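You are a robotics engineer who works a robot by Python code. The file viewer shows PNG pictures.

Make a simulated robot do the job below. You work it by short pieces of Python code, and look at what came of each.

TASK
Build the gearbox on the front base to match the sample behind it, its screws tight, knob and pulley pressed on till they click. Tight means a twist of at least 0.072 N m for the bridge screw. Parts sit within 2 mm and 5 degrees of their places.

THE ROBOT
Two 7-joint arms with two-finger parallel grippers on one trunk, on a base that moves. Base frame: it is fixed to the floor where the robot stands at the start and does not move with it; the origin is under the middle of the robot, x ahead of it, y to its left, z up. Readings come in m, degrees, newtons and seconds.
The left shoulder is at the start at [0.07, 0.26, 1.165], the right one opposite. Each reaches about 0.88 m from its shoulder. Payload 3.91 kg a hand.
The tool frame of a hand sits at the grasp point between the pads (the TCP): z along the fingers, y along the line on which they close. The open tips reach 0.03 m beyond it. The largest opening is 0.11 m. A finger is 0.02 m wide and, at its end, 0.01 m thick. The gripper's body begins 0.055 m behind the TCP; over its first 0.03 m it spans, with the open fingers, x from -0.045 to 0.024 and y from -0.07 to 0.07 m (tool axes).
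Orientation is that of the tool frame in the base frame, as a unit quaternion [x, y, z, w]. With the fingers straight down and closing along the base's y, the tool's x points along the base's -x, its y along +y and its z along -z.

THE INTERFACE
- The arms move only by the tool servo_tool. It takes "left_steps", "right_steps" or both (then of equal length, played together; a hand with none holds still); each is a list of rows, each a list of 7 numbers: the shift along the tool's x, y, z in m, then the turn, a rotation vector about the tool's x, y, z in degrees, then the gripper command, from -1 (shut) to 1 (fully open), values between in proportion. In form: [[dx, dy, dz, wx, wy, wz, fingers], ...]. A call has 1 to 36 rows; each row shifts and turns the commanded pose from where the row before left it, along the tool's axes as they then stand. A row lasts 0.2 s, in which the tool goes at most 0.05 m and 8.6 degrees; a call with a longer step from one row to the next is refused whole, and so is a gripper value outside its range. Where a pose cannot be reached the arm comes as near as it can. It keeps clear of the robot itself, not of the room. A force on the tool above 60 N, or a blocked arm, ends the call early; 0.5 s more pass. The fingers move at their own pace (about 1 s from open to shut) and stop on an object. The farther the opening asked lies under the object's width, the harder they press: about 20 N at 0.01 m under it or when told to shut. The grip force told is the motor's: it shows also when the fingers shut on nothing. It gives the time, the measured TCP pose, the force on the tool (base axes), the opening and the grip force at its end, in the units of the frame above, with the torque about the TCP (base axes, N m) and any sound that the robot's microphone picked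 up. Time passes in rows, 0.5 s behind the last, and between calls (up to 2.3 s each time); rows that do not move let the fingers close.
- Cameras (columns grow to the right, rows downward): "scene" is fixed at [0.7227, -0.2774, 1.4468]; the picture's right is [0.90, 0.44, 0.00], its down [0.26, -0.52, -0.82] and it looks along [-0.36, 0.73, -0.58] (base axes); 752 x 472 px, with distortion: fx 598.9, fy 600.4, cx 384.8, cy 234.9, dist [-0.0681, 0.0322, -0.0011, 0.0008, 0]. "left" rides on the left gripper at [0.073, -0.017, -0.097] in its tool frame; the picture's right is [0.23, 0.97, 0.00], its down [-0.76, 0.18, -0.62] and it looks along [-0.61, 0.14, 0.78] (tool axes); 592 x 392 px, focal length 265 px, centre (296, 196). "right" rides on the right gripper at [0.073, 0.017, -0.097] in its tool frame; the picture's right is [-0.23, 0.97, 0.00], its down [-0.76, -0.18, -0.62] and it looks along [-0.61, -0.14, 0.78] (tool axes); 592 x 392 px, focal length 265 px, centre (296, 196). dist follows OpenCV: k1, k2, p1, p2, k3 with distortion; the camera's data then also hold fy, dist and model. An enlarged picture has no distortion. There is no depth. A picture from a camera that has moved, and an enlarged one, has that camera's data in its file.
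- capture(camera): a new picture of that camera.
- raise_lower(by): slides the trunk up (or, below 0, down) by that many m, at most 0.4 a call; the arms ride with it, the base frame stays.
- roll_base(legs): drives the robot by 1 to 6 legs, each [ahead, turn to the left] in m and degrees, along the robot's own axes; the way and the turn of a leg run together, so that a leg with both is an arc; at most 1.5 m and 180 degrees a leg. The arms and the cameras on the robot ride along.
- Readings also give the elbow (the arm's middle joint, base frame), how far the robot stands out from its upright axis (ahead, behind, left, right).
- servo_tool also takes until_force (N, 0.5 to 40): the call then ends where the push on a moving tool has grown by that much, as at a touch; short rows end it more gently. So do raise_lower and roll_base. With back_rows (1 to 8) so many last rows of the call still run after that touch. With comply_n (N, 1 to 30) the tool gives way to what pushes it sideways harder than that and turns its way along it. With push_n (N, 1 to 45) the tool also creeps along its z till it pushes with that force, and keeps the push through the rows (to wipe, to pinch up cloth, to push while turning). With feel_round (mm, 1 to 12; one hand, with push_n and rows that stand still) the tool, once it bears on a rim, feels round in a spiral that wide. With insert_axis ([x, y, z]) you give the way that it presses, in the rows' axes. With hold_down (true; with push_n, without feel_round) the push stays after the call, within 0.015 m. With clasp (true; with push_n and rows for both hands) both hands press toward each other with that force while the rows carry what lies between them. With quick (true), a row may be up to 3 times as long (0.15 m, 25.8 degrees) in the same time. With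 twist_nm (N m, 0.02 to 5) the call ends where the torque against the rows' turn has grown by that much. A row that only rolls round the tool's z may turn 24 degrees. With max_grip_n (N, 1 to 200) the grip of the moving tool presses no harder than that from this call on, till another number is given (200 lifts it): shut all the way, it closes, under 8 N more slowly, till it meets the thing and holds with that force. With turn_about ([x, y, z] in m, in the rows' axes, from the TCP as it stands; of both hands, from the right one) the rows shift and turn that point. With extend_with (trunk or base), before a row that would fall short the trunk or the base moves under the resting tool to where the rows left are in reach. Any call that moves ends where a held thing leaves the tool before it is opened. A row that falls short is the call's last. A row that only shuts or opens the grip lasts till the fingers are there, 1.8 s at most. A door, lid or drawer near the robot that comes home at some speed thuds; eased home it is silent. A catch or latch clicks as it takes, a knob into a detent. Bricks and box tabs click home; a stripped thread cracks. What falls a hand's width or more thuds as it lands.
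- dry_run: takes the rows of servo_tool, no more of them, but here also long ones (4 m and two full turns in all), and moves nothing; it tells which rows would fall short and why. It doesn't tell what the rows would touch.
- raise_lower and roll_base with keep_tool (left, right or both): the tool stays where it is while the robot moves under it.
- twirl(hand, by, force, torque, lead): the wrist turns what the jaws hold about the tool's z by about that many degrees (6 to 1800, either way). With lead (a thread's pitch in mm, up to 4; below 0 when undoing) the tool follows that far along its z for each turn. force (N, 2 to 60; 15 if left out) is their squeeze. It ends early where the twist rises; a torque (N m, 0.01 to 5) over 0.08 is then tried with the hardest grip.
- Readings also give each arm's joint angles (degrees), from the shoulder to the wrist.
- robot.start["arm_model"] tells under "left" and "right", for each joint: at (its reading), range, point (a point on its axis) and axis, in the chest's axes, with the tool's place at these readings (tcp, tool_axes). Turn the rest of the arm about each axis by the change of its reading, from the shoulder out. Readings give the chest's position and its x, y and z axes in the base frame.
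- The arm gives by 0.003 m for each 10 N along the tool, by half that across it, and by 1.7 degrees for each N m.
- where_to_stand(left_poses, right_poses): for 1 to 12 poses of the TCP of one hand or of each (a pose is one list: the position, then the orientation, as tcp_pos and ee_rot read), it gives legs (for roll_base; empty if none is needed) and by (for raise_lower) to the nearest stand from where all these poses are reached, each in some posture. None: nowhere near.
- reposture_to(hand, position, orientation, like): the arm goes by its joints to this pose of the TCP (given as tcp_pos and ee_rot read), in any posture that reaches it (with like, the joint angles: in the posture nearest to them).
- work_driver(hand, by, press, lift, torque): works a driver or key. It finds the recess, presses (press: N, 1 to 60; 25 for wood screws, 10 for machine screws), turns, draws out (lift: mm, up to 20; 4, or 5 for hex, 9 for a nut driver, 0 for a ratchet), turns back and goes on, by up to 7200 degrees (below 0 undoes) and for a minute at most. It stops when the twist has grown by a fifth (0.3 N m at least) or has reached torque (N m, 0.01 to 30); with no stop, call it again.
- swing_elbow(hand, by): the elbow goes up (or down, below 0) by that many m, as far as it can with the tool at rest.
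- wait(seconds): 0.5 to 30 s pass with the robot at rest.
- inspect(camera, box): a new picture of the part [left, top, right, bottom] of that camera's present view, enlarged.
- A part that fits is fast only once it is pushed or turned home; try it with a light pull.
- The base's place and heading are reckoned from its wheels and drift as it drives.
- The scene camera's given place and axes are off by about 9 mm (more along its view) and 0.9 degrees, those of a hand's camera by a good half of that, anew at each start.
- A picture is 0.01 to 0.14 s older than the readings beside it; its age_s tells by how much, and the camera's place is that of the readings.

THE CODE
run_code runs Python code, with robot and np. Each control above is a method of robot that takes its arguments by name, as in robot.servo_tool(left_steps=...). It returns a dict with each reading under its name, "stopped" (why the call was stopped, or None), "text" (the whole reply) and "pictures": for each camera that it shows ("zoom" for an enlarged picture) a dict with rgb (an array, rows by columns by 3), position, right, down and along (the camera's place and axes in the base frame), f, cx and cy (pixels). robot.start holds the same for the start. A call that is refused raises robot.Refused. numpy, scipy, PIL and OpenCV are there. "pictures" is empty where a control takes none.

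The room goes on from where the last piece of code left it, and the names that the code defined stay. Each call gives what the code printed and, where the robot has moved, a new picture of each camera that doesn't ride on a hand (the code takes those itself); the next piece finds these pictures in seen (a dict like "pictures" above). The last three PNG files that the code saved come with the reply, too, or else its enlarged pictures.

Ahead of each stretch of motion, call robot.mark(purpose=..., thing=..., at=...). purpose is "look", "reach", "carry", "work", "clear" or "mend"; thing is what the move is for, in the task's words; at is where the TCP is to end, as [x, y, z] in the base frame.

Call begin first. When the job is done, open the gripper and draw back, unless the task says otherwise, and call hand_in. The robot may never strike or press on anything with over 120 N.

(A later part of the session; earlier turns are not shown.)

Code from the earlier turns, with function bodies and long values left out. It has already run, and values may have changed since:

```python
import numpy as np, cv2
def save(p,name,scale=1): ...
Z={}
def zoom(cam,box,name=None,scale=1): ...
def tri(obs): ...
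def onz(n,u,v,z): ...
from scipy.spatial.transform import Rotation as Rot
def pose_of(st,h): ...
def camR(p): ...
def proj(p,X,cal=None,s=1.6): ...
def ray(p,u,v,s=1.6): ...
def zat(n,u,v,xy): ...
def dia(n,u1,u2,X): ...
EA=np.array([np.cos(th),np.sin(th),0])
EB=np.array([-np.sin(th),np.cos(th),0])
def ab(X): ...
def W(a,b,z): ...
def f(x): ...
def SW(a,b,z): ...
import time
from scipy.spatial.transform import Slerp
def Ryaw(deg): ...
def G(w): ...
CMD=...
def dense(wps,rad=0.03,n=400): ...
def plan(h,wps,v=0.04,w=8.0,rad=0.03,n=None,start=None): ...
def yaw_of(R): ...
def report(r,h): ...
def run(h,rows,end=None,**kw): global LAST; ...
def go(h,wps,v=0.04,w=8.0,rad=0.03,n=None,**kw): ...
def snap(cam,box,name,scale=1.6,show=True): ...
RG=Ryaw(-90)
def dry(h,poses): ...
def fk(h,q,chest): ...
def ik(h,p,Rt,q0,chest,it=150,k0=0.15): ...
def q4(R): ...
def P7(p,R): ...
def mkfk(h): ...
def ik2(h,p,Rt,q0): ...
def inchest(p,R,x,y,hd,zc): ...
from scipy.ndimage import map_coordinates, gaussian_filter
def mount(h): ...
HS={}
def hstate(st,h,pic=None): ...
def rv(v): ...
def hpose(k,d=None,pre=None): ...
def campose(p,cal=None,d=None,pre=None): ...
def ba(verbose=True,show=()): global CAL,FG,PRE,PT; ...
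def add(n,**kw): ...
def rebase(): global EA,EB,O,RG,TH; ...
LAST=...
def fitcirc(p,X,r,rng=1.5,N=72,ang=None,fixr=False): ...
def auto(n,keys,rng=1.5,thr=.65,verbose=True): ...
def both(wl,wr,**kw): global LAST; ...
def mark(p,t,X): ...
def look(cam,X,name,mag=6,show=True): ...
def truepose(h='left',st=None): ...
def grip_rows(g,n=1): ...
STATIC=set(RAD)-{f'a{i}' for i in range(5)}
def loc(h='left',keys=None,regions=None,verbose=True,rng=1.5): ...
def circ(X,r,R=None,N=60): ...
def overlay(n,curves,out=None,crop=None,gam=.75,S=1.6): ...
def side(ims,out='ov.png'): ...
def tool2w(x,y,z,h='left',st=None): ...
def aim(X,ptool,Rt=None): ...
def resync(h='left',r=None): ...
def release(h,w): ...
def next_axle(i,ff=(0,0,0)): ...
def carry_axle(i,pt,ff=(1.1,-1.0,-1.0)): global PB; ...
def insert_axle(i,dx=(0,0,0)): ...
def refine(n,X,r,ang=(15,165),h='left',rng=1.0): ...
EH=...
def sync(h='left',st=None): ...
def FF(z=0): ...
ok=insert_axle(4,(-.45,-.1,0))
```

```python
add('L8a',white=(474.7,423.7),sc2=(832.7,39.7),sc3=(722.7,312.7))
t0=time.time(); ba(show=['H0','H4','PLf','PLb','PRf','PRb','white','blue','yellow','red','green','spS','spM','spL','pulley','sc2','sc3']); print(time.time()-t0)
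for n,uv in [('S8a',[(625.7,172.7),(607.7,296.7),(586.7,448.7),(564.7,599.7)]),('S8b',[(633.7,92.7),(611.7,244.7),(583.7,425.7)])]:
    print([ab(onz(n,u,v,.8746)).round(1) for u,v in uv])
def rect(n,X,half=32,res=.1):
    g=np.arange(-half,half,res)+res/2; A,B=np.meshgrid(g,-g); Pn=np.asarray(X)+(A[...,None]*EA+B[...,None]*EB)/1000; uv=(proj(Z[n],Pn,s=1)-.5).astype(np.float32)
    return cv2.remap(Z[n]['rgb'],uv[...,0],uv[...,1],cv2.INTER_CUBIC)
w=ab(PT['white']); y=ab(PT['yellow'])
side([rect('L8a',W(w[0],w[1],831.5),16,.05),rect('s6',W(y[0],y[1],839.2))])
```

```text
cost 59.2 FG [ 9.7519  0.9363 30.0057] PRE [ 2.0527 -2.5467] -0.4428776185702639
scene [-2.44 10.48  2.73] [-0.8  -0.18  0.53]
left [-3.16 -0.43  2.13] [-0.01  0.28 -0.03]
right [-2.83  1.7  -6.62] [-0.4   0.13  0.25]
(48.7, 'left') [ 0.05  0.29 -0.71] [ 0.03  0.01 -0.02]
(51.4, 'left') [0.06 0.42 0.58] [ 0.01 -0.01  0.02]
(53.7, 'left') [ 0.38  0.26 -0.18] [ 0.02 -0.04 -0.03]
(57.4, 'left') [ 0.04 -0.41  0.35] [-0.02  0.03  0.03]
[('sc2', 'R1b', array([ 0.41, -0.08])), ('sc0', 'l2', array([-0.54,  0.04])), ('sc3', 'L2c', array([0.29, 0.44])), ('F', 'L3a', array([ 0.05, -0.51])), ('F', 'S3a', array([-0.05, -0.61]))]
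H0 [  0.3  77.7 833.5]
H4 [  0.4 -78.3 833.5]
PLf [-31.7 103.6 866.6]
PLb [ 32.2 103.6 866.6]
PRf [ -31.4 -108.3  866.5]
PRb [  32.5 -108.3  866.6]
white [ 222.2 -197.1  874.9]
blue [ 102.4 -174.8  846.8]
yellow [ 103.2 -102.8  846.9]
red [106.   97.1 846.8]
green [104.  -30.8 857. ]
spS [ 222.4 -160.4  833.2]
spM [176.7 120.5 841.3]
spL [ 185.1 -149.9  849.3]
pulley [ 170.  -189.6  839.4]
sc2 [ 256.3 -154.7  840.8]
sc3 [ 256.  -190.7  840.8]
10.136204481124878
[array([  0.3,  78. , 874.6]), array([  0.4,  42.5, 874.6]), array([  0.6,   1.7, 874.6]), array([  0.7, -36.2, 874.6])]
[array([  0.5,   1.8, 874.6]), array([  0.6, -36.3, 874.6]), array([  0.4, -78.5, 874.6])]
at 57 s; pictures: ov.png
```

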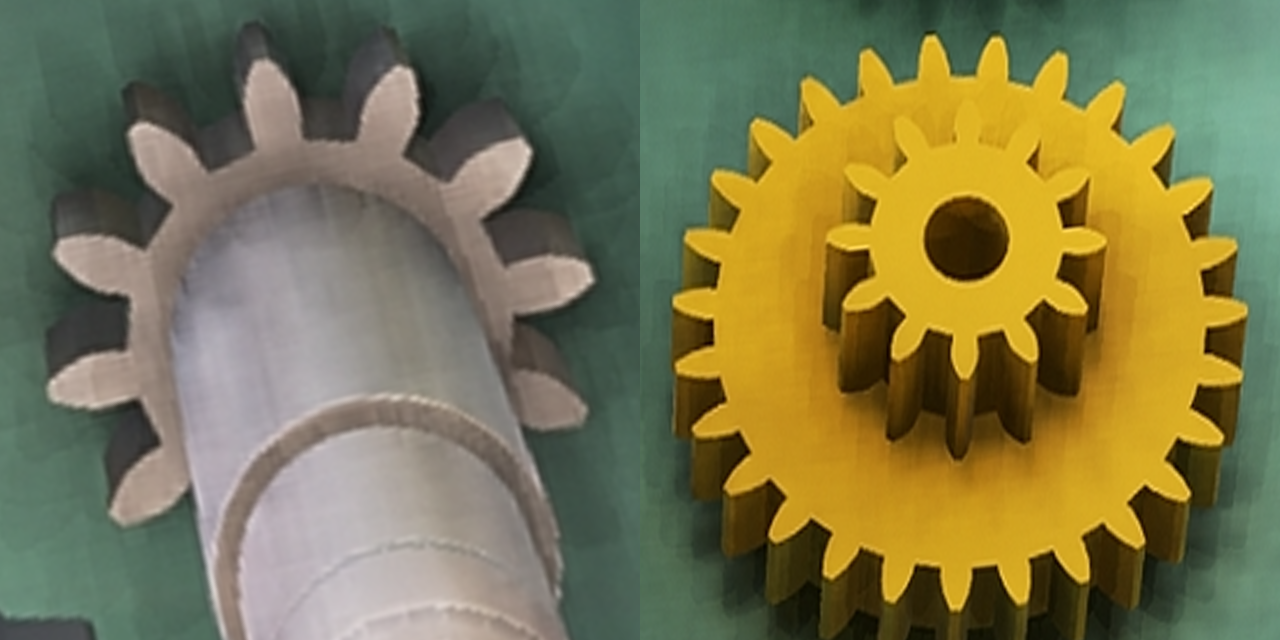

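```python
rebase()
def tooth_pts(N):
    dl=np.array([-1.8,-1.2,-.6,0,.5,1.0,1.45]); hw=np.interp(dl,[-2.3,-1.2,0,1,1.8],[1.15,1.36,1.23,.85,.35]); sl=np.gradient(hw,dl)
    P=[];Nn=[]
    for s in (1,-1):
        P+=[(N+d,s*w) for d,w in zip(dl,hw)]; Nn+=[np.array([-k,s])/np.hypot(1,k) for k in sl]
    P.append((N+1.85,0)); Nn.append([1,0]); P.append(((N-2.45)*np.cos(np.pi/N),(N-2.45)*np.sin(np.pi/N))); Nn.append([np.cos(np.pi/N),np.sin(np.pi/N)])
    return np.array(P),np.array(Nn)
def gear_pts(N,ph,ang=None):
    P,Nn=tooth_pts(N); out=[];no=[]
    for k in range(N):
        t=np.radians(ph)+2*np.pi*k/N
        if ang is not None and not any((np.degrees(t)-a0)%360<=(a1-a0) for a0,a1 in ang): continue
        M=np.array([[np.cos(t),np.sin(t)],[-np.sin(t),np.cos(t)]]); out.append(P@M); no.append(Nn@M)
    return np.concatenate(out),np.concatenate(no)
def gear3(X,N,ph,ang=None):
    P,_=gear_pts(N,ph,ang); return np.asarray(X)+(P[:,:1]*EA+P[:,1:]*EB)/1000
def gearfit(n,X,N,ang=None,ph0=None,rng=1.5,verbose=True):
    half=N+7; res=.08; im=gaussian_filter(np.sqrt(rect(n,X,half,res).astype(float)),(1.5,1.5,0)); gy,gx=np.gradient(im,axis=(0,1)); gy=-gy
    def score(x,P,Nn):
        c,s=np.cos(x[2]/N),np.sin(x[2]/N); M=np.array([[c,s],[-s,c]]); Q=P@M+x[:2]; Nq=Nn@M; co=[(half-Q[:,1])/res-.5,(Q[:,0]+half)/res-.5]
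        g=np.stack([map_coordinates(gx[...,k],co,order=1)*Nq[:,0]+map_coordinates(gy[...,k],co,order=1)*Nq[:,1] for k in range(3)],1)
        return np.sqrt(np.linalg.norm(g,axis=1)).mean()
    best=[]
    for ph in (np.arange(0,360/N,30/N) if ph0 is None else ph0+np.arange(-2,3)*25/N):
        P,Nn=gear_pts(N,ph,ang)
        for dx in np.arange(-rng,rng+.01,.5):
            for dy in np.arange(-rng,rng+.01,.5): best.append((score(np.array([dx,dy,0]),P,Nn),dx,dy,ph))
    best.sort(reverse=True); from scipy.optimize import minimize; out=[]
    for _,dx,dy,ph in best[:4]:
        P,Nn=gear_pts(N,ph,ang); x0=np.array([dx,dy,0.]); r=minimize(lambda x:-score(x,P,Nn),x0,method='Nelder-Mead',options=dict(xatol=.01,fatol=1e-5,initial_simplex=np.r_[[x0],x0+.25*np.eye(3)]))
        out.append((-r.fun,r.x[0],r.x[1],(ph+np.degrees(r.x[2]/N))%(360/N)))
    s,dx,dy,ph=max(out); C=np.asarray(X)+(dx*EA+dy*EB)/1000
    if verbose: print(n,'N',N,'score',round(s/np.median([b[0] for b in best]),2),'centre',ab(C).round(2),'phase',round(ph,2))
    return C,ph
def at(k,z): X=PT[k].copy(); X[2]=z/1000; return X
for N in (26,27,28): gearfit('s6',at('yellow',839.2),N,rng=.5)
for N in (11,12,13): gearfit('s6',at('yellow',846.9),N,rng=.5)
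for N in (23,24,25): gearfit('s6',at('blue',839.2),N,rng=.5)
for N in (12,13,14): gearfit('s6',at('blue',846.9),N,rng=.5)
for N in (25,26,27): gearfit('s5',at('red',839.2),N,rng=.5)
for N in (13,14,15): gearfit('s5',at('red',846.9),N,rng=.5)
for N in (27,28,29): gearfit('L2c',at('green',839.2),N,rng=.5)
for z in (831,832):
    gearfit('L8a',at('white',z),12,ang=[(-30,220)]); gearfit('s4',at('white',z),12,ang=[(150,370)])
```

```text
TH 18.99789449287149
s6 N 26 score 1.54 centre [ 102.08 -101.76  839.2 ] phase 11.53
s6 N 27 score 2.58 centre [ 102.82 -102.86  839.2 ] phase 2.43
s6 N 28 score 1.76 centre [ 103.24 -101.73  839.2 ] phase 11.23
s6 N 11 score 1.95 centre [ 103.32 -103.6   846.9 ] phase 5.06
s6 N 12 score 2.71 centre [ 102.84 -102.53  846.9 ] phase 29.12
s6 N 13 score 1.9 centre [ 102.33 -101.53  846.9 ] phase 22.11
s6 N 23 score 1.81 centre [ 102.87 -175.71  839.2 ] phase 7.93
s6 N 24 score 2.69 centre [ 101.86 -174.92  839.2 ] phase 6.03
s6 N 25 score 1.82 centre [ 101.94 -173.72  839.2 ] phase 2.09
s6 N 12 score 2.03 centre [ 102.65 -175.55  846.9 ] phase 25.07
s6 N 13 score 2.99 centre [ 101.9  -174.64  846.9 ] phase 19.28
s6 N 14 score 2.06 centre [ 101.87 -173.48  846.9 ] phase 11.62
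s5 N 25 score 1.42 centre [105.24  97.98 839.2 ] phase 8.67
s5 N 26 score 2.11 centre [105.86  96.89 839.2 ] phase 12.95
s5 N 27 score 1.55 centre [105.61  98.08 839.2 ] phase 9.6
s5 N 13 score 1.67 centre [106.28  96.23 846.9 ] phase 18.24
s5 N 14 score 2.19 centre [105.87  97.31 846.9 ] phase 11.97
s5 N 15 score 1.78 centre [105.52  98.44 846.9 ] phase 6.37
L2c N 27 score 1.41 centre [102.88 -29.57 839.2 ] phase 0.26
L2c N 28 score 1.76 centre [103.96 -30.24 839.2 ] phase 5.56
L2c N 29 score 1.43 centre [103.29 -31.28 839.2 ] phase 7.28
L8a N 12 score 3.24 centre [ 221.84 -197.72  831.  ] phase 12.29
s4 N 12 score 3.52 centre [ 222.03 -195.85  831.  ] phase 12.15
L8a N 12 score 3.39 centre [ 221.73 -197.33  832.  ] phase 12.28
s4 N 12 score 3.6 centre [ 221.75 -196.7   832.  ] phase 12.17
at 57 s; pictures: none, as the robot has not moved
```

```python
print('shoulder',zat('s4',803,402,PT['white']))
R,t=truepose(); sync(); a=ab(PT['white'])
rows,end=plan('left',[(W(a[0],a[1]-.1,890.5),RG,G(24))],v=.012); rows+=grip_rows(-1); end[2]=-1.
run('left',rows,end)
STATIC-={f'H{i}' for i in range(5)}
R,t=loc()
look('left',at('white',840),'L9a',mag=4); look('scene',at('white',845),'S9a')
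c1,p1=gearfit('L9a',at('white',832.3),12,ang=[(-10,200)]); c2,p2=gearfit('S9a',at('white',832.3),12,ang=[(150,370)])
print('in tool',R.T@(c1-t)*1000,R.T@(c2-t)*1000)
```

```text
shoulder (np.float64(0.8560715928039533), np.float64(0.00015600767121823247))
true [ 223.24 -198.29  909.31] - cmd [ 2.19 -0.73 -2.69] rot [0.23 0.05 0.33]
t=59.1 left ab=[ 221.7 -195.9  891.3] cmd=[ 221.7 -197.   890.5] rot err(a,b,z)=[-0.35 -0.11 -0.19] F(a,b,z)=[-0.5 -0.   0.3] T=[0.02, 0.01, 0.01] w=11.8 gf=19.9 stop=None q=[101.2, -0.9, -122.4, 61.1, -65.7, 25.2, 67.4]
   > left joints allow a turn about the tool's z of: [260.0, -110.0]
loc {'spL': 0.04, 'spS': 0.03, 'pulley': 0.0, 'blue': 0.03} d [-0.33 -0.76  0.38] [-0.02  0.04 -0.02]
true [ 221.14 -196.63  890.98] - cmd [-0.59  0.41  0.48] rot [-0.33 -0.05 -0.2 ]
L9a N 12 score 3.55 centre [ 221.52 -197.35  832.3 ] phase 12.0
S9a N 12 score 3.23 centre [ 221.45 -196.65  832.3 ] phase 12.91
in tool [-0.389   0.3313 58.6875] [ 0.3088  0.2565 58.6835]
at 59 s; pictures: scene, L9a.png, S9a.png
```

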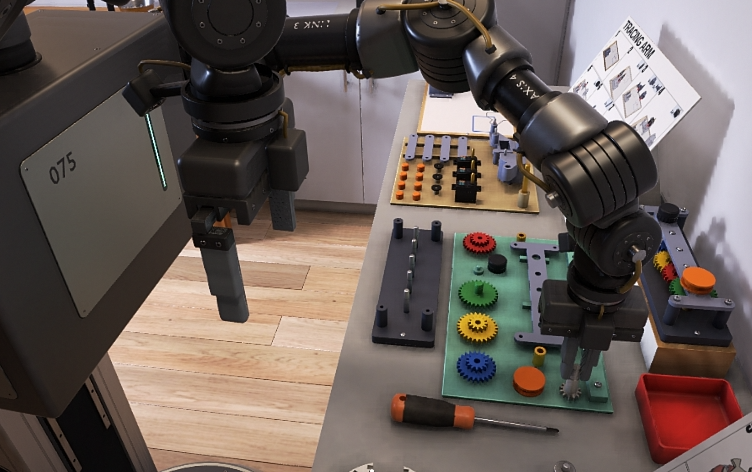

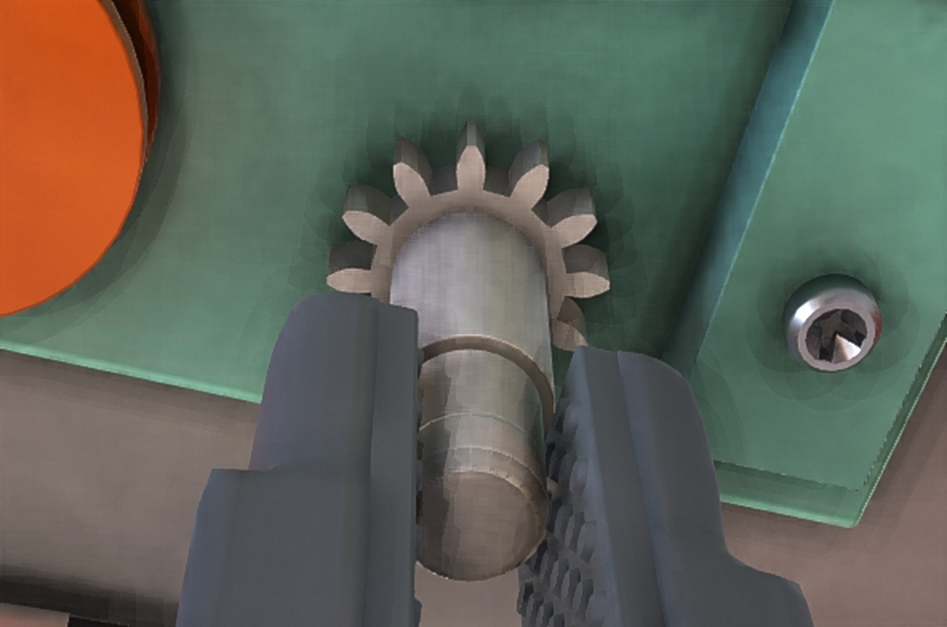

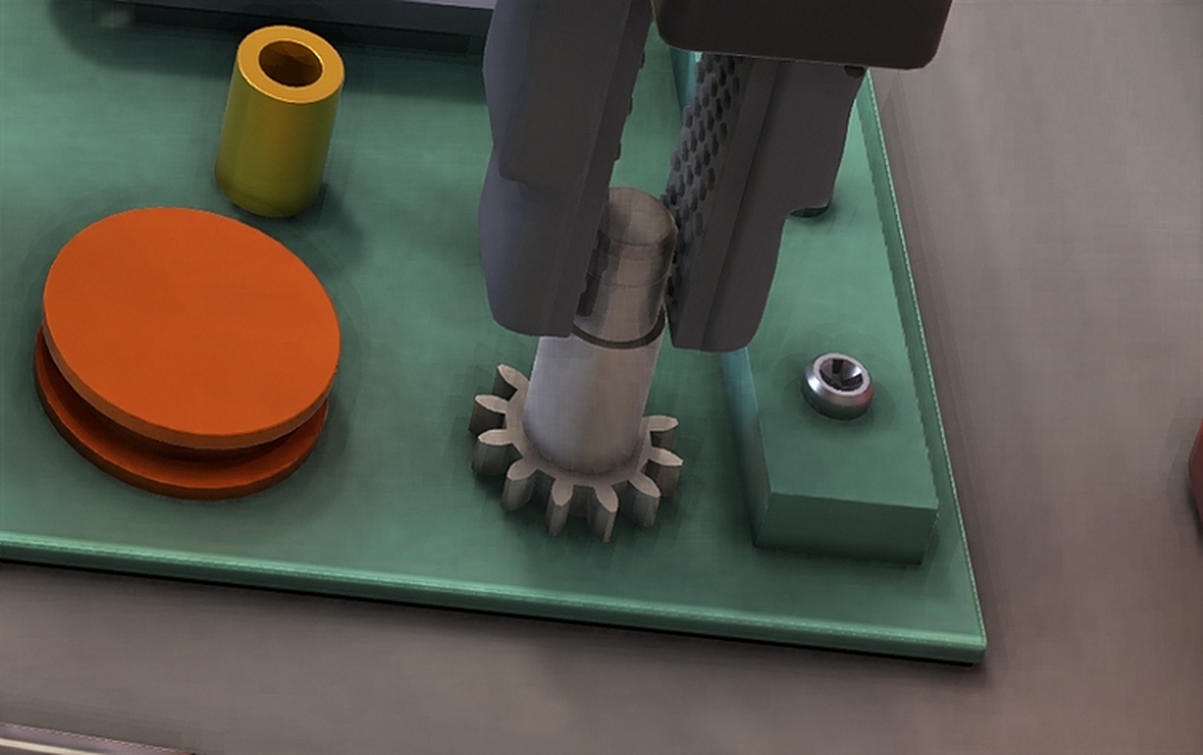

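```python
def tri2(items):
    return tri([(n,*proj(Z[n],X)) for n,X in items])[0]
def gear2(nl,ns,X,N,angl,angs,rng=1.5):
    c1,p1=gearfit(nl,X,N,ang=angl,rng=rng); c2,p2=gearfit(ns,X,N,ang=angs,rng=rng); C=tri2([(nl,c1),(ns,c2)])
    P_=360/N; ph=(p1+((p2-p1+P_/2)%P_-P_/2)/2)%P_; R,t=hpose(Z[nl]['k']); pt=R.T@(C-t)*1000
    print('gear',ab(C).round(2),'phase',round(ph,2),'in tool',pt.round(2)); return C,ph,pt
AX=[W(0,78.3,874.6),W(0,42.8,874.6),W(.2,2.05,874.6),W(.25,-36,874.6),W(0,-78.2,874.6)]
sync(); c=ab(CMD['left'][0]); PB=np.array([-.2,.3,66.0]); tgt=ab(aim(W(0,78.3,881),PB))+FF(0)
mark('carry','white gear',aim(W(0,78,833.6),PB))
go('left',[(W(c[0],c[1],975),RG),(W(tgt[0],tgt[1],975),RG),(W(*tgt),RG)],rad=.04)
R,t=loc()
look('left',tool2w(0,0,58),'La',mag=4); look('scene',tool2w(0,0,58),'Sa')
C,ph,pt=gear2('La','Sa',tool2w(-.2,.3,58.3),12,[(-10,200)],[(150,390)])
```

```text
t=62.4 left ab=[ -1.   76.1 947.8] cmd=[  0.7  77.7 947. ] rot err(a,b,z)=[ 0.23 -0.12  0.29] F(a,b,z)=[ 0.3 -0.7 -1.1] T=[-0.04, -0.03, 0.01] w=11.8 gf=19.9 stop=None q=[119.6, 53.0, -120.3, 134.6, -73.9, 8.2, 81.7]
   > left joints allow a turn about the tool's z of: [250.0, -90.0]
loc {'PLf': 0.04, 'PLb': 0.11, 'red': 0.13, 'bLf': 0.06, 'spM': 0.06, 'bLb': 0.12, 'b0': 0.02, 'b1': 0.04} d [-0.26 -0.49  0.29] [ 0.01  0.05 -0.  ]
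true [ -1.44  76.35 946.99] - cmd [-2.12 -1.31 -0.01] rot [ 0.3  -0.06  0.32]
La N 12 score 2.92 centre [ -1.13  76.46 888.69] phase 12.43
Sa N 12 score 2.27 centre [ -1.21  76.64 888.69] phase 13.62
gear [ -1.17  76.5  888.79] phase 13.03 in tool [-0.16  0.2  58.2 ]
at 62 s; pictures: scene, La.png, Sa.png
```

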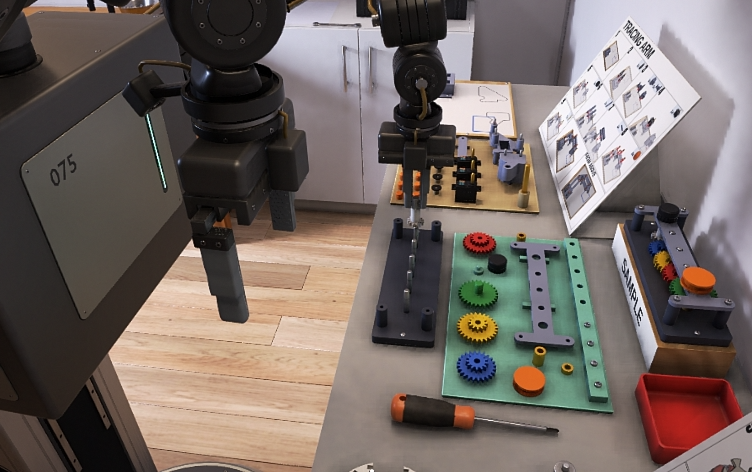

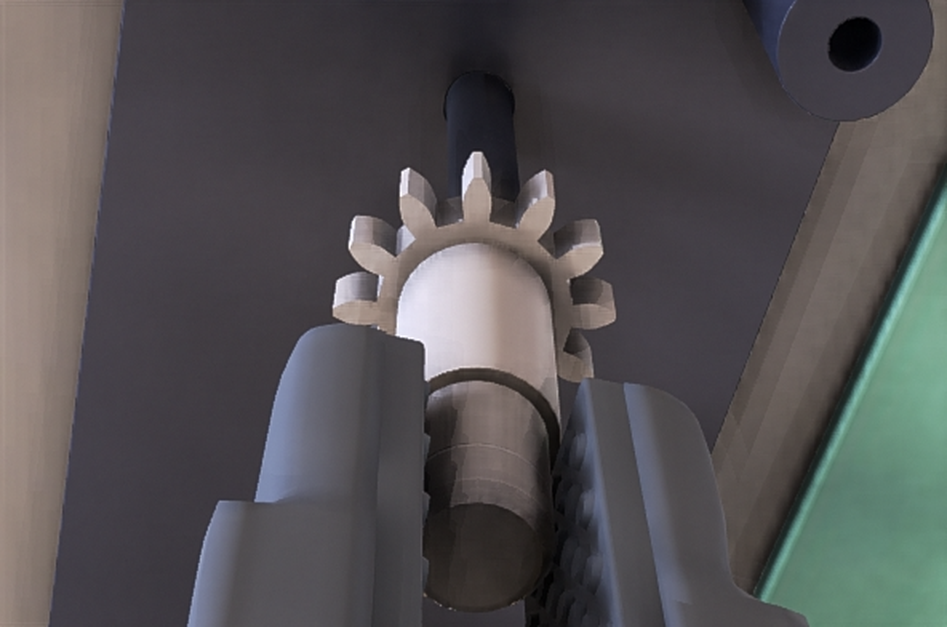

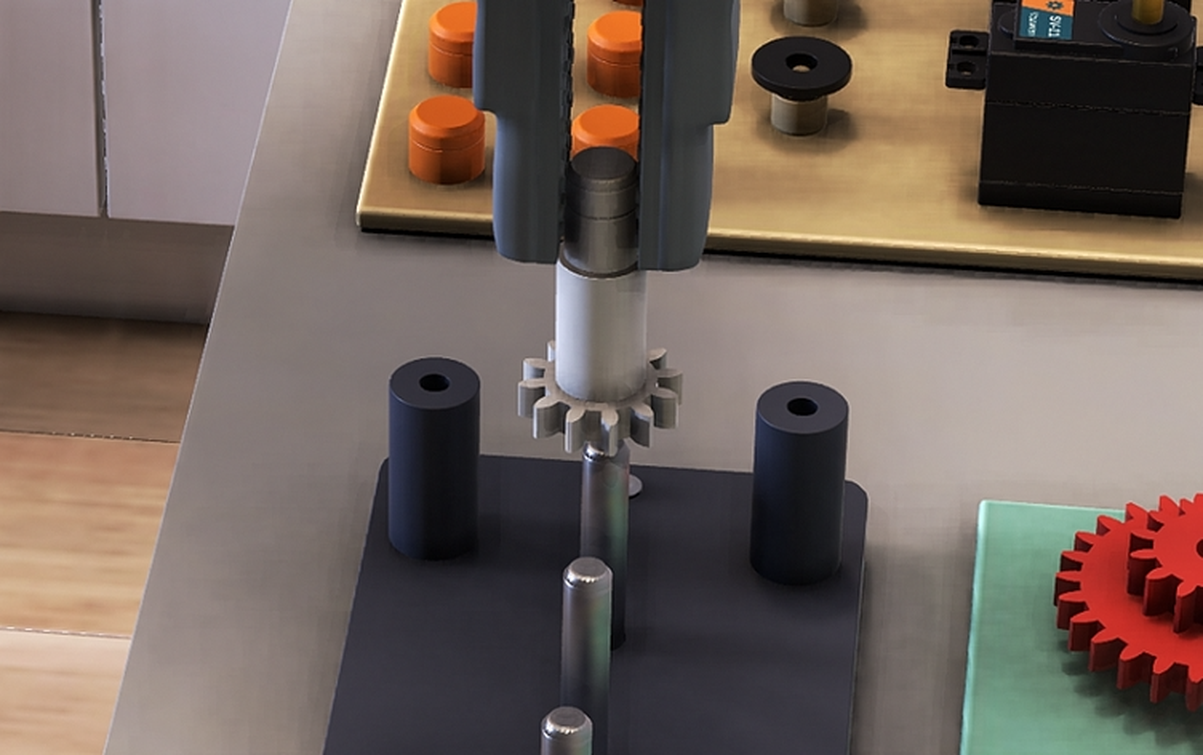

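```python
def segs(h,lst):
    rows=[]; e=CMD[h]
    for X,R,n in lst:
        r_,e=plan(h,[(X,R)],n=n,start=e); rows+=r_
    return rows,e
def lin(h,lst):
    """evenly spaced rows"""
    rows=[]; p,R,g=CMD[h]
    for X,R1,n in lst:
        X=np.asarray(X); sl=Slerp([0,1],Rot.from_matrix([R,R1])); p0=p.copy()
        for i in range(1,n+1):
            p1=p0+(X-p0)*i/n; Rn=sl(i/n).as_matrix(); rows.append([float(v) for v in [*(R.T@(p1-p)),*np.degrees(Rot.from_matrix(R.T@Rn).as_rotvec()),g]]); p,R=p1,Rn
    return rows,[p,R,g]
sync(); PB=np.array([-.16,.2,66.0])
rows,e=lin('left',[(aim(W(0,78.3,877.5),PB),RG,2),(aim(W(0,78.3,871),PB),RG,4),(aim(W(0,78,837),PB),RG,7),(aim(W(0,78,831.5),PB),RG,4)])
r=run('left',rows,e,until_force=6); R,t=loc(); print('bottom',ab(tool2w(*PB)))
look('left',tool2w(0,0,58),'La',mag=4); look('scene',tool2w(0,0,50),'Sa')
```

```text
t=66.1 left ab=[  0.7  79.7 899.8] cmd=[ -0.2  78.2 897.5] rot err(a,b,z)=[-0.32  0.05 -0.19] F(a,b,z)=[-0.4 -0.3  0.6] T=[-0.03, 0.03, 0.0] w=11.8 gf=20.6 stop=None q=[111.8, 53.3, -121.6, 132.2, -70.9, 0.5, 78.5]
   > left joints allow a turn about the tool's z of: [250.0, -90.0]
loc {'PLf': 0.03, 'PLb': 0.09, 'red': 0.13, 'bLf': 0.05, 'b0': 0.02, 'b1': 0.04} d [0.08 0.06 0.69] [0.09 0.01 0.02]
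true [  0.66  78.61 899.24] - cmd [0.86 0.45 1.74] rot [-0.25 -0.04 -0.16]
bottom [  0.9012  78.1532 833.2394]
at 66 s; pictures: scene, La.png, Sa.png
```

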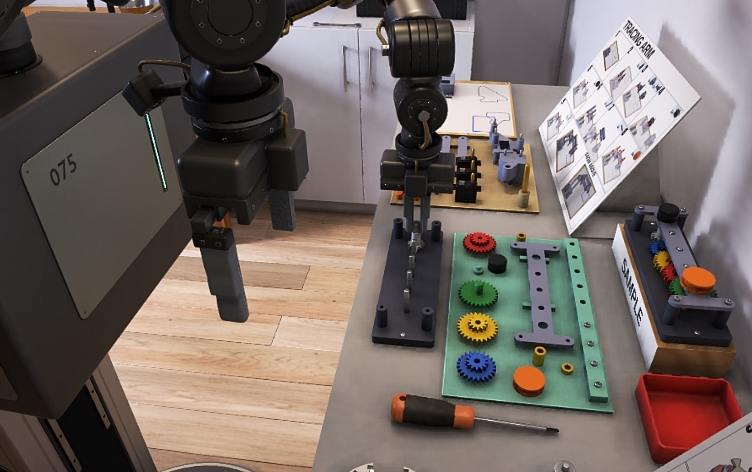

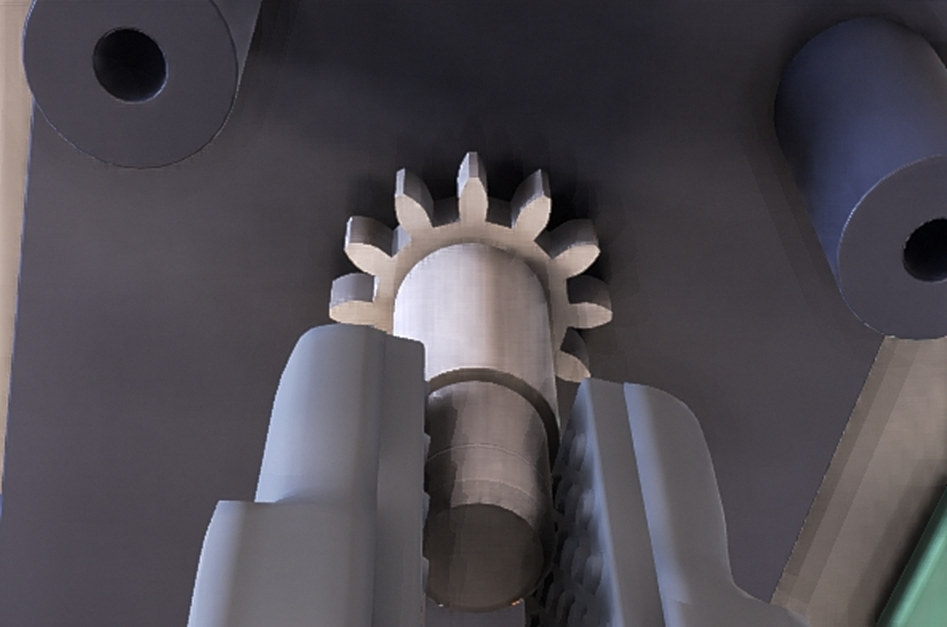

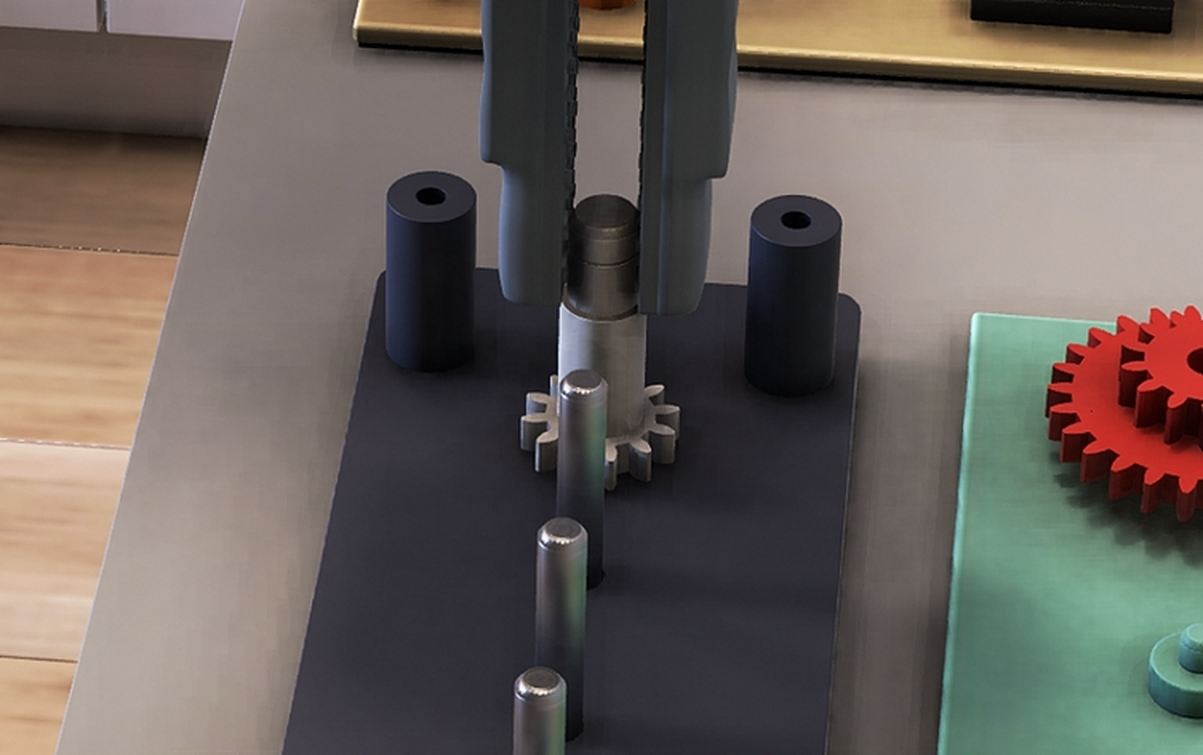

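```python
def leave_and_reach(prev,thing,X,open0,w,zh,zt=945,yaw=-90,zgrasp=None):
    sync(); c=ab(CMD['left'][0]); a=ab(X)+FF(0); Rn=Ryaw(yaw); Rc=CMD['left'][1]
    mark('clear',prev,W(c[0],c[1],zt)); run('left',release('left',open0))
    mark('reach',thing,W(a[0],a[1],zgrasp or zh))
    go('left',[(W(c[0],c[1],zt),Rc,G(open0)),(W(a[0],a[1],zt),Rn,G(w)),(W(a[0],a[1],zh),Rn,G(w))],rad=.025)
    return loc()
R,t=leave_and_reach('white gear','blue gear',PT['blue'],26,64,882,zt=950,yaw=-91.5,zgrasp=863.3)
look('left',at('blue',840),'La',mag=3); look('scene',W(0,78,850),'Sa')
print(gearfit('Sa',W(0,78,841.1),12,ang=[(150,230),(280,390)],rng=1)); print(gearfit('La',at('blue',838.9),24,ang=[(30,150)],rng=1))
```

```text
t=66.7 left ab=[  0.9  79.8 899.5] cmd=[  0.7  78.6 899.2] rot err(a,b,z)=[-0.07  0.09 -0.03] F(a,b,z)=[-0.2 -0.2 -0.3] T=[0.02, -0.04, 0.01] w=25.8 gf=0.0 stop=None q=[111.8, 53.3, -121.6, 132.2, -70.9, 0.4, 78.5]
   > left_mean force: [-0.15, -0.01, 0.32]
   > right_mean force: [-0.55, 0.13, -0.05]
   > left joints allow a turn about the tool's z of: [250.0, -90.0]
t=69.6 left ab=[ 102.2 -175.   878.8] cmd=[ 101.9 -175.6  882. ] rot err(a,b,z)=[-0.16  0.03  0.07] F(a,b,z)=[ 0.6  0.4 -0.3] T=[-0.02, 0.03, 0.01] w=63.3 gf=0.1 stop=None q=[103.0, 10.8, -115.0, 98.9, -65.8, 9.2, 89.2]
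   > left joints allow a turn about the tool's z of: [270.0, -80.0]
loc {'blue': 0.03, 'bRf': 0.01, 'spL': 0.04, 'spS': 0.08, 'bRb': 0.09} d [-0.23  0.7   0.21] [ 0.07 -0.01 -0.04]
true [ 102.76 -175.21  879.32] - cmd [ 0.9   0.35 -2.68] rot [-0.02 -0.02  0.06]
Sa N 12 score 2.51 centre [  0.6   77.87 841.1 ] phase 12.53
(array([0.4119, 0.4514, 0.8411]), np.float64(12.534246457153193))
La N 24 score 2.13 centre [ 102.02 -174.54  838.9 ] phase 6.19
(array([0.59  , 0.2457, 0.8389]), np.float64(6.188444658535602))
at 70 s; pictures: scene, La.png, Sa.png
```

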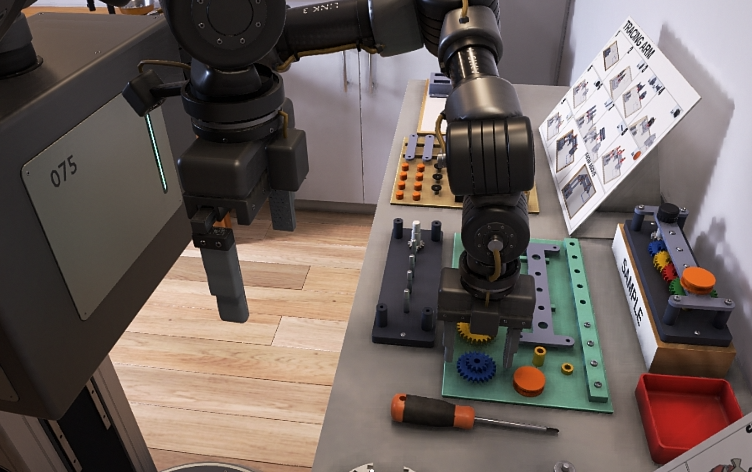

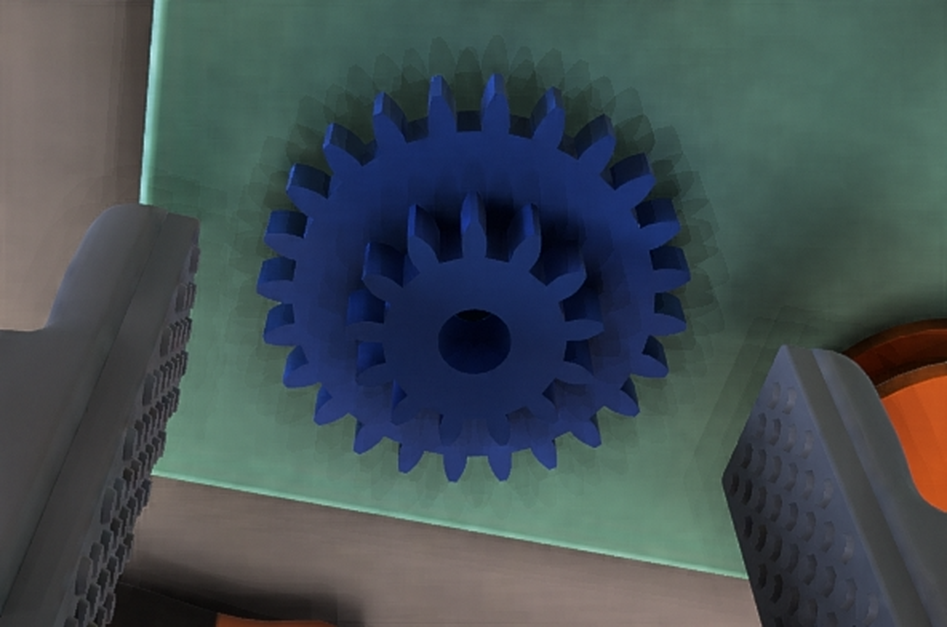

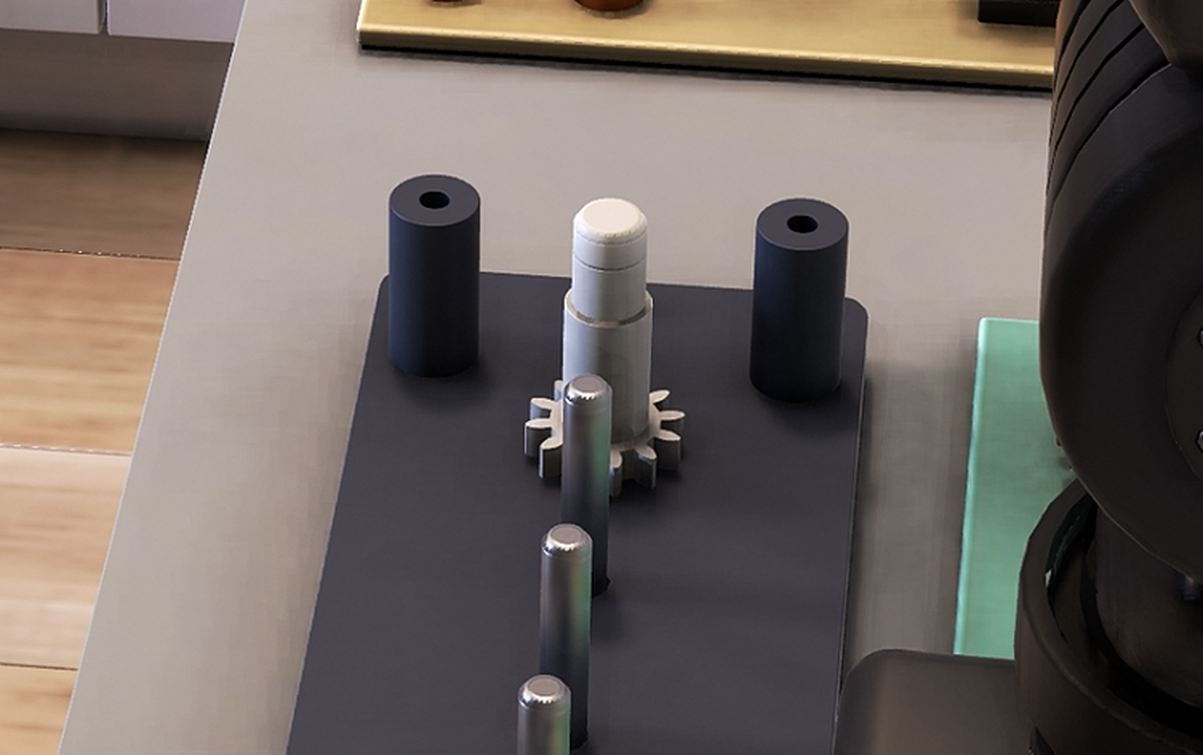

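```python
def grasp(X,z,w,yaw=None,**kw):
    sync(); a=ab(X); Rn=CMD['left'][1] if yaw is None else Ryaw(yaw)
    rows,end=plan('left',[(W(a[0],a[1],z),Rn,G(w))],v=.012); rows+=grip_rows(-1); end[2]=-1.
    run('left',rows,end,**kw); return loc()
STATIC-={'blue'}
R,t=grasp(PT['blue'],862.8,60,yaw=-91.4)
look('left',at('blue',840),'La',mag=4); look('scene',at('blue',840),'Sa')
C,ph,pt=gear2('La','Sa',at('blue',838.9),24,[(35,145)],[(215,325)],rng=1); print('yaw',yaw_of(R))
```

```text
t=71.6 left ab=[ 102.4 -174.6  865.4] cmd=[ 102.  -174.6  862.8] rot err(a,b,z)=[-0.22  0.12 -0.03] F(a,b,z)=[0.4 0.6 0.8] T=[-0.03, -0.01, -0.01] w=50.5 gf=19.4 stop=None q=[101.5, 10.4, -116.6, 98.5, -64.2, 7.7, 89.0]
   > left joints allow a turn about the tool's z of: [270.0, -80.0]
loc {'bRf': 0.02, 'spL': 0.06, 'spS': 0.01, 'pulley': 0.06} d [-0.04  0.11 -0.2 ] [ 0.03  0.01 -0.02]
true [ 101.64 -174.47  864.52] - cmd [-0.31  0.09  1.72] rot [-0.11  0.09 -0.06]
La N 24 score 2.13 centre [ 101.56 -174.65  838.9 ] phase 6.28
Sa N 24 score 2.7 centre [ 101.22 -174.89  838.9 ] phase 6.07
gear [ 101.41 -174.73  838.75] phase 6.17 in tool [-0.22 -0.19 25.77]
yaw -91.45647639536153
at 72 s; pictures: scene, La.png, Sa.png
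```

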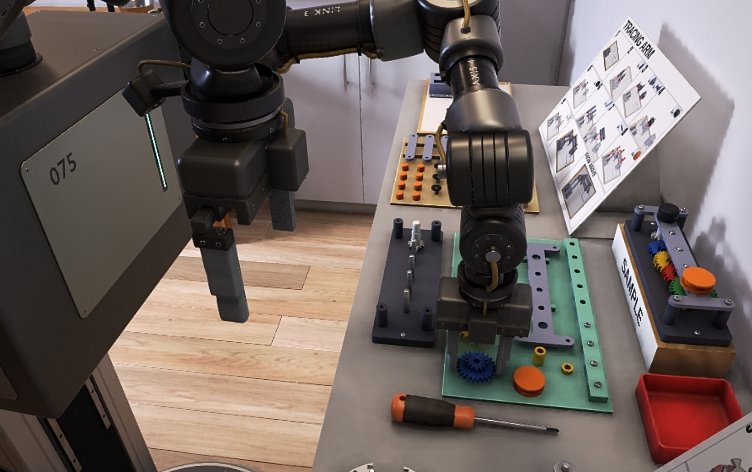

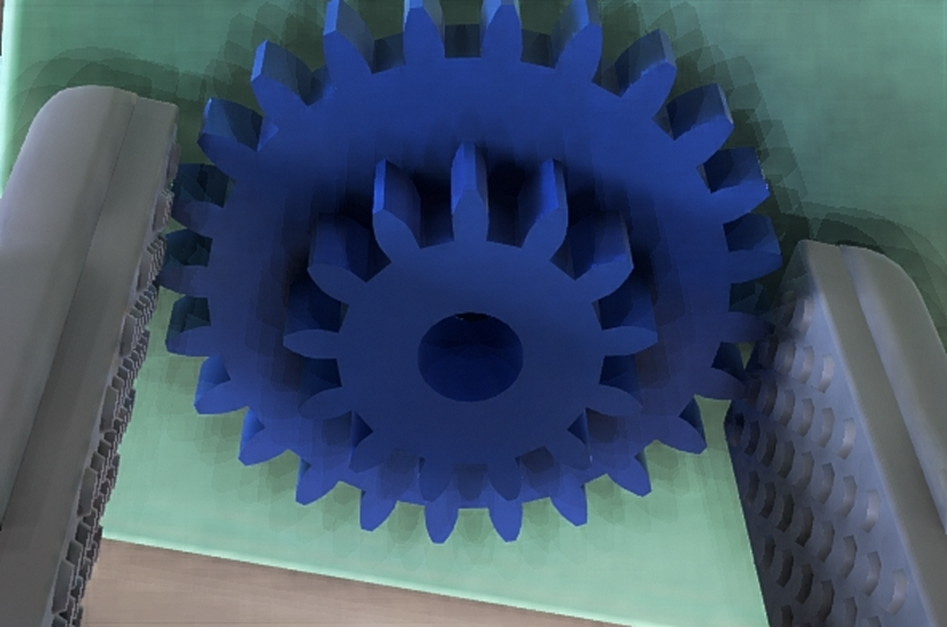

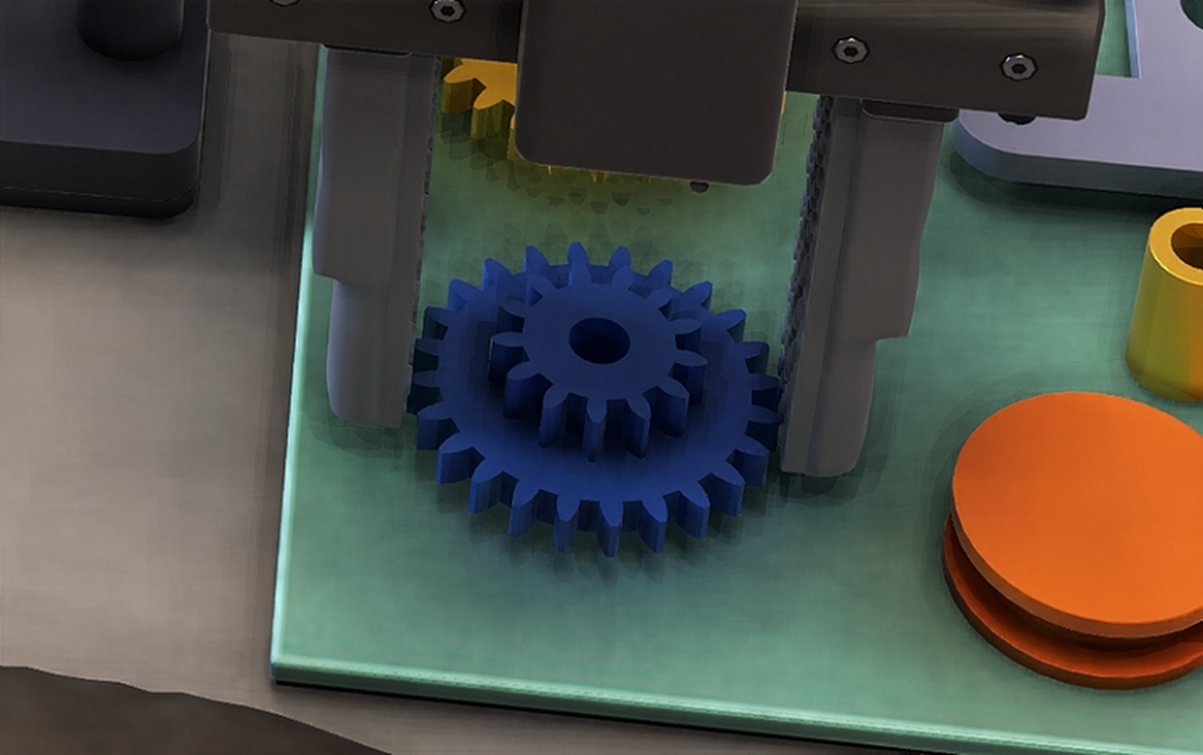

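```python
def mesh_phase(Cp,php,Np,C,N):
    """phase of a gear (N teeth at C) that meshes with the one at Cp (Np teeth, phase php)"""
    d=ab(C)-ab(Cp); al=np.degrees(np.arctan2(d[1],d[0])); Pp=360/Np
    gap=((php+Pp/2-al)+Pp/2)%Pp-Pp/2
    return (al+180-gap*Np/N)%(360/N)
def wrap(x,P): return (x+P/2)%P-P/2
def carry(thing,PB_,Xh,yaw,zt,Xend,bias=(0,0,0)):
    global PB
    PB=np.array(PB_,float); sync(); c=ab(CMD['left'][0]); Rn=Ryaw(yaw); Rc=CMD['left'][1]; tgt=ab(aim(Xh,PB,Rn))+FF(0)+bias
    mark('carry',thing,aim(Xend,PB,Rn))
    go('left',[(W(c[0],c[1],c[2]+14),Rc),(W(c[0],c[1],zt),Rc),(W(tgt[0],tgt[1],zt),Rn),(W(*tgt),Rn)],rad=.025)
    return loc()
want=mesh_phase(W(.6,77.9,0),12.5,12,W(0,42,0),24); yw=yaw_of(R)+wrap(want-ph,15); print(want,yw)
R,t=carry('blue gear',pt+[0,0,7.6],W(0,42.5,883),yw,945,W(0,42,833.5),bias=(0,-.7,0))
look('left',tool2w(0,0,26),'La',mag=3.3); look('scene',tool2w(0,0,30),'Sa')
C,ph,pt=gear2('La','Sa',tool2w(*pt),24,[(35,145)],[(215,325)],rng=1); print('yaw',yaw_of(R))
```

```text
14.81374927350302 -97.81720434292095
t=74.3 left ab=[ -0.4  43.8 916.6] cmd=[  0.6  41.7 916.4] rot err(a,b,z)=[ 0.41 -0.02  0.1 ] F(a,b,z)=[-0.1 -0.1  0.1] T=[0.02, -0.01, 0.03] w=50.5 gf=19.6 stop=None q=[113.3, 46.7, -119.6, 134.3, -70.8, 3.0, 79.5]
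   > left joints allow a turn about the tool's z of: [250.0, -90.0]
loc {'PLf': 0.04, 'PLb': 0.16, 'red': 0.13, 'b1': 0.02, 'b2': 0.04, 'b3': 0.04} d [ 0.48 -1.1  -0.15] [0.03 0.   0.02]
true [  0.14  41.59 916.05] - cmd [-0.43 -0.13 -0.32] rot [0.47 0.04 0.04]
La N 24 score 2.06 centre [  0.07  41.53 890.28] phase 14.88
Sa N 24 score 2.32 centre [ -0.16  41.23 890.28] phase 0.01
gear [ -0.05  41.44 890.14] phase 14.95 in tool [-0.38 -0.12 25.9 ]
yaw -97.7813969015138
at 74 s; pictures: scene, La.png, Sa.png
```

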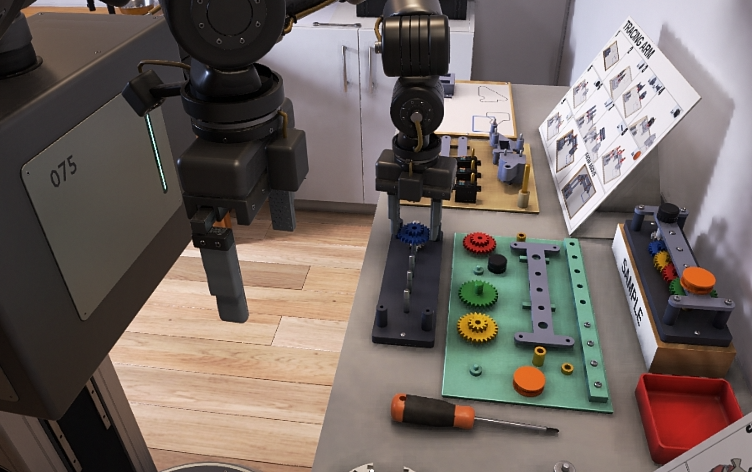

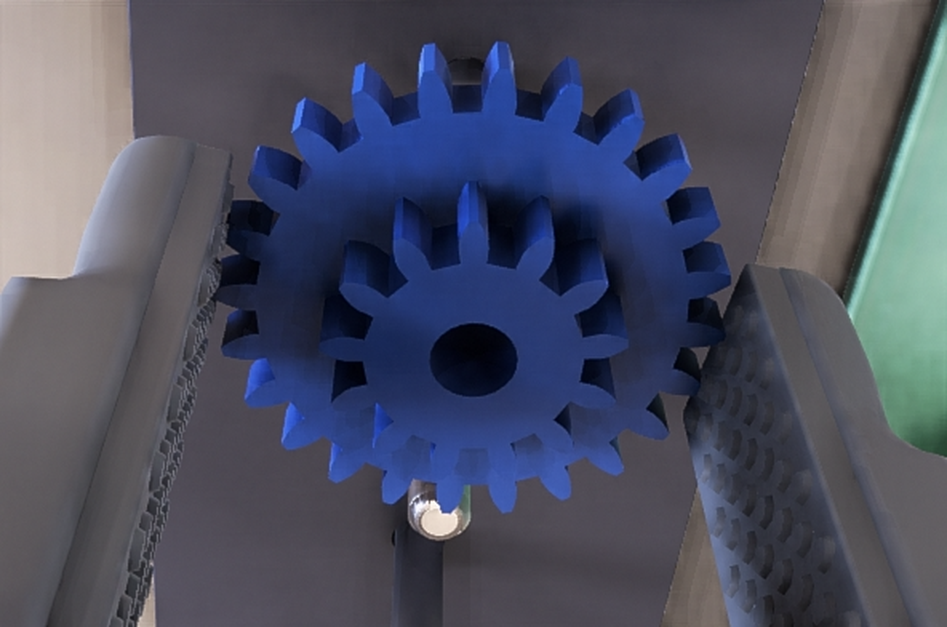

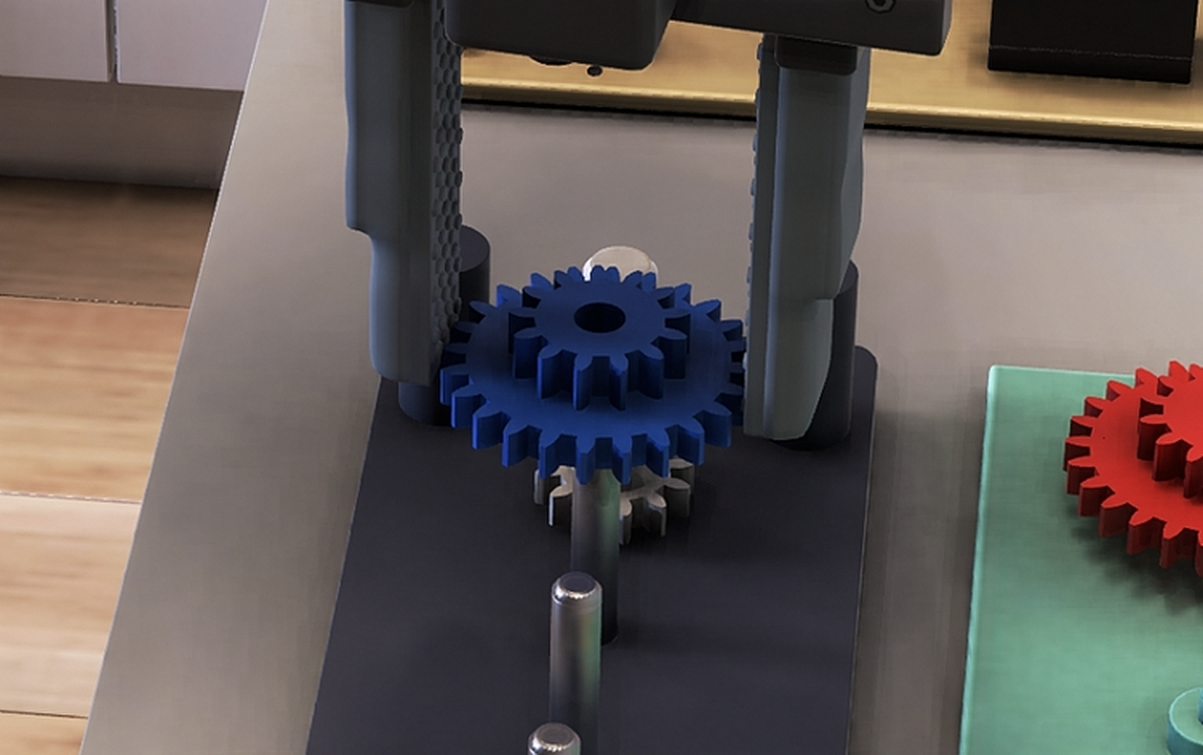

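```python
def slide_on(top,foot,zend,yaw,PB_,uf=5,slow=10,over=2.5):
    sync(); Rn=Ryaw(yaw); top=ab(top); L=[(aim(W(top[0],top[1],top[2]+2.5),PB_,Rn),Rn,2),(aim(W(top[0],top[1],top[2]-4),PB_,Rn),Rn,4)]
    d=top[2]-4-(zend+slow)
    if d>1: L.append((aim(W(foot[0],foot[1],zend+slow),PB_,Rn),Rn,int(np.ceil(d/5)))); rest=slow+over
    else: rest=top[2]-4-zend+over
    L.append((aim(W(foot[0],foot[1],zend-over),PB_,Rn),Rn,int(np.ceil(rest/2))))
    rows,e=lin('left',L); r=run('left',rows,e,until_force=uf); R,t=loc(); print('bottom',ab(tool2w(*PB_)).round(2)); return R,t
yw=yaw_of(R)+wrap(want-ph,15)
R,t=slide_on(W(0,42.5,874.6),(0,42),833.5,yw,pt+[0,0,7.6])
look('left',W(0,55,841),'La',mag=3); look('scene',W(0,45,845),'Sa')
```

```text
t=78.4 left ab=[  0.5  42.4 867.1] cmd=[  0.2  42.4 864.5] rot err(a,b,z)=[-0.16  0.04  0.11] F(a,b,z)=[-0.1 -0.3  3.2] T=[0.01, 0.02, 0.01] w=50.5 gf=19.6 stop=None q=[106.3, 46.2, -122.2, 131.5, -67.2, -4.6, 76.7]
   > left joints allow a turn about the tool's z of: [240.0, -90.0]
loc {'PLf': 0.03, 'PLb': 0.11, 'red': 0.12, 'b2': 0.04} d [-0.19 -0.13  0.09] [0.07 0.01 0.01]
true [  0.21  41.95 866.76] - cmd [ 0.04 -0.41  2.25] rot [-0.11  0.06  0.12]
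bottom [  0.01  41.52 833.26]
at 78 s; pictures: scene, La.png, Sa.png
```

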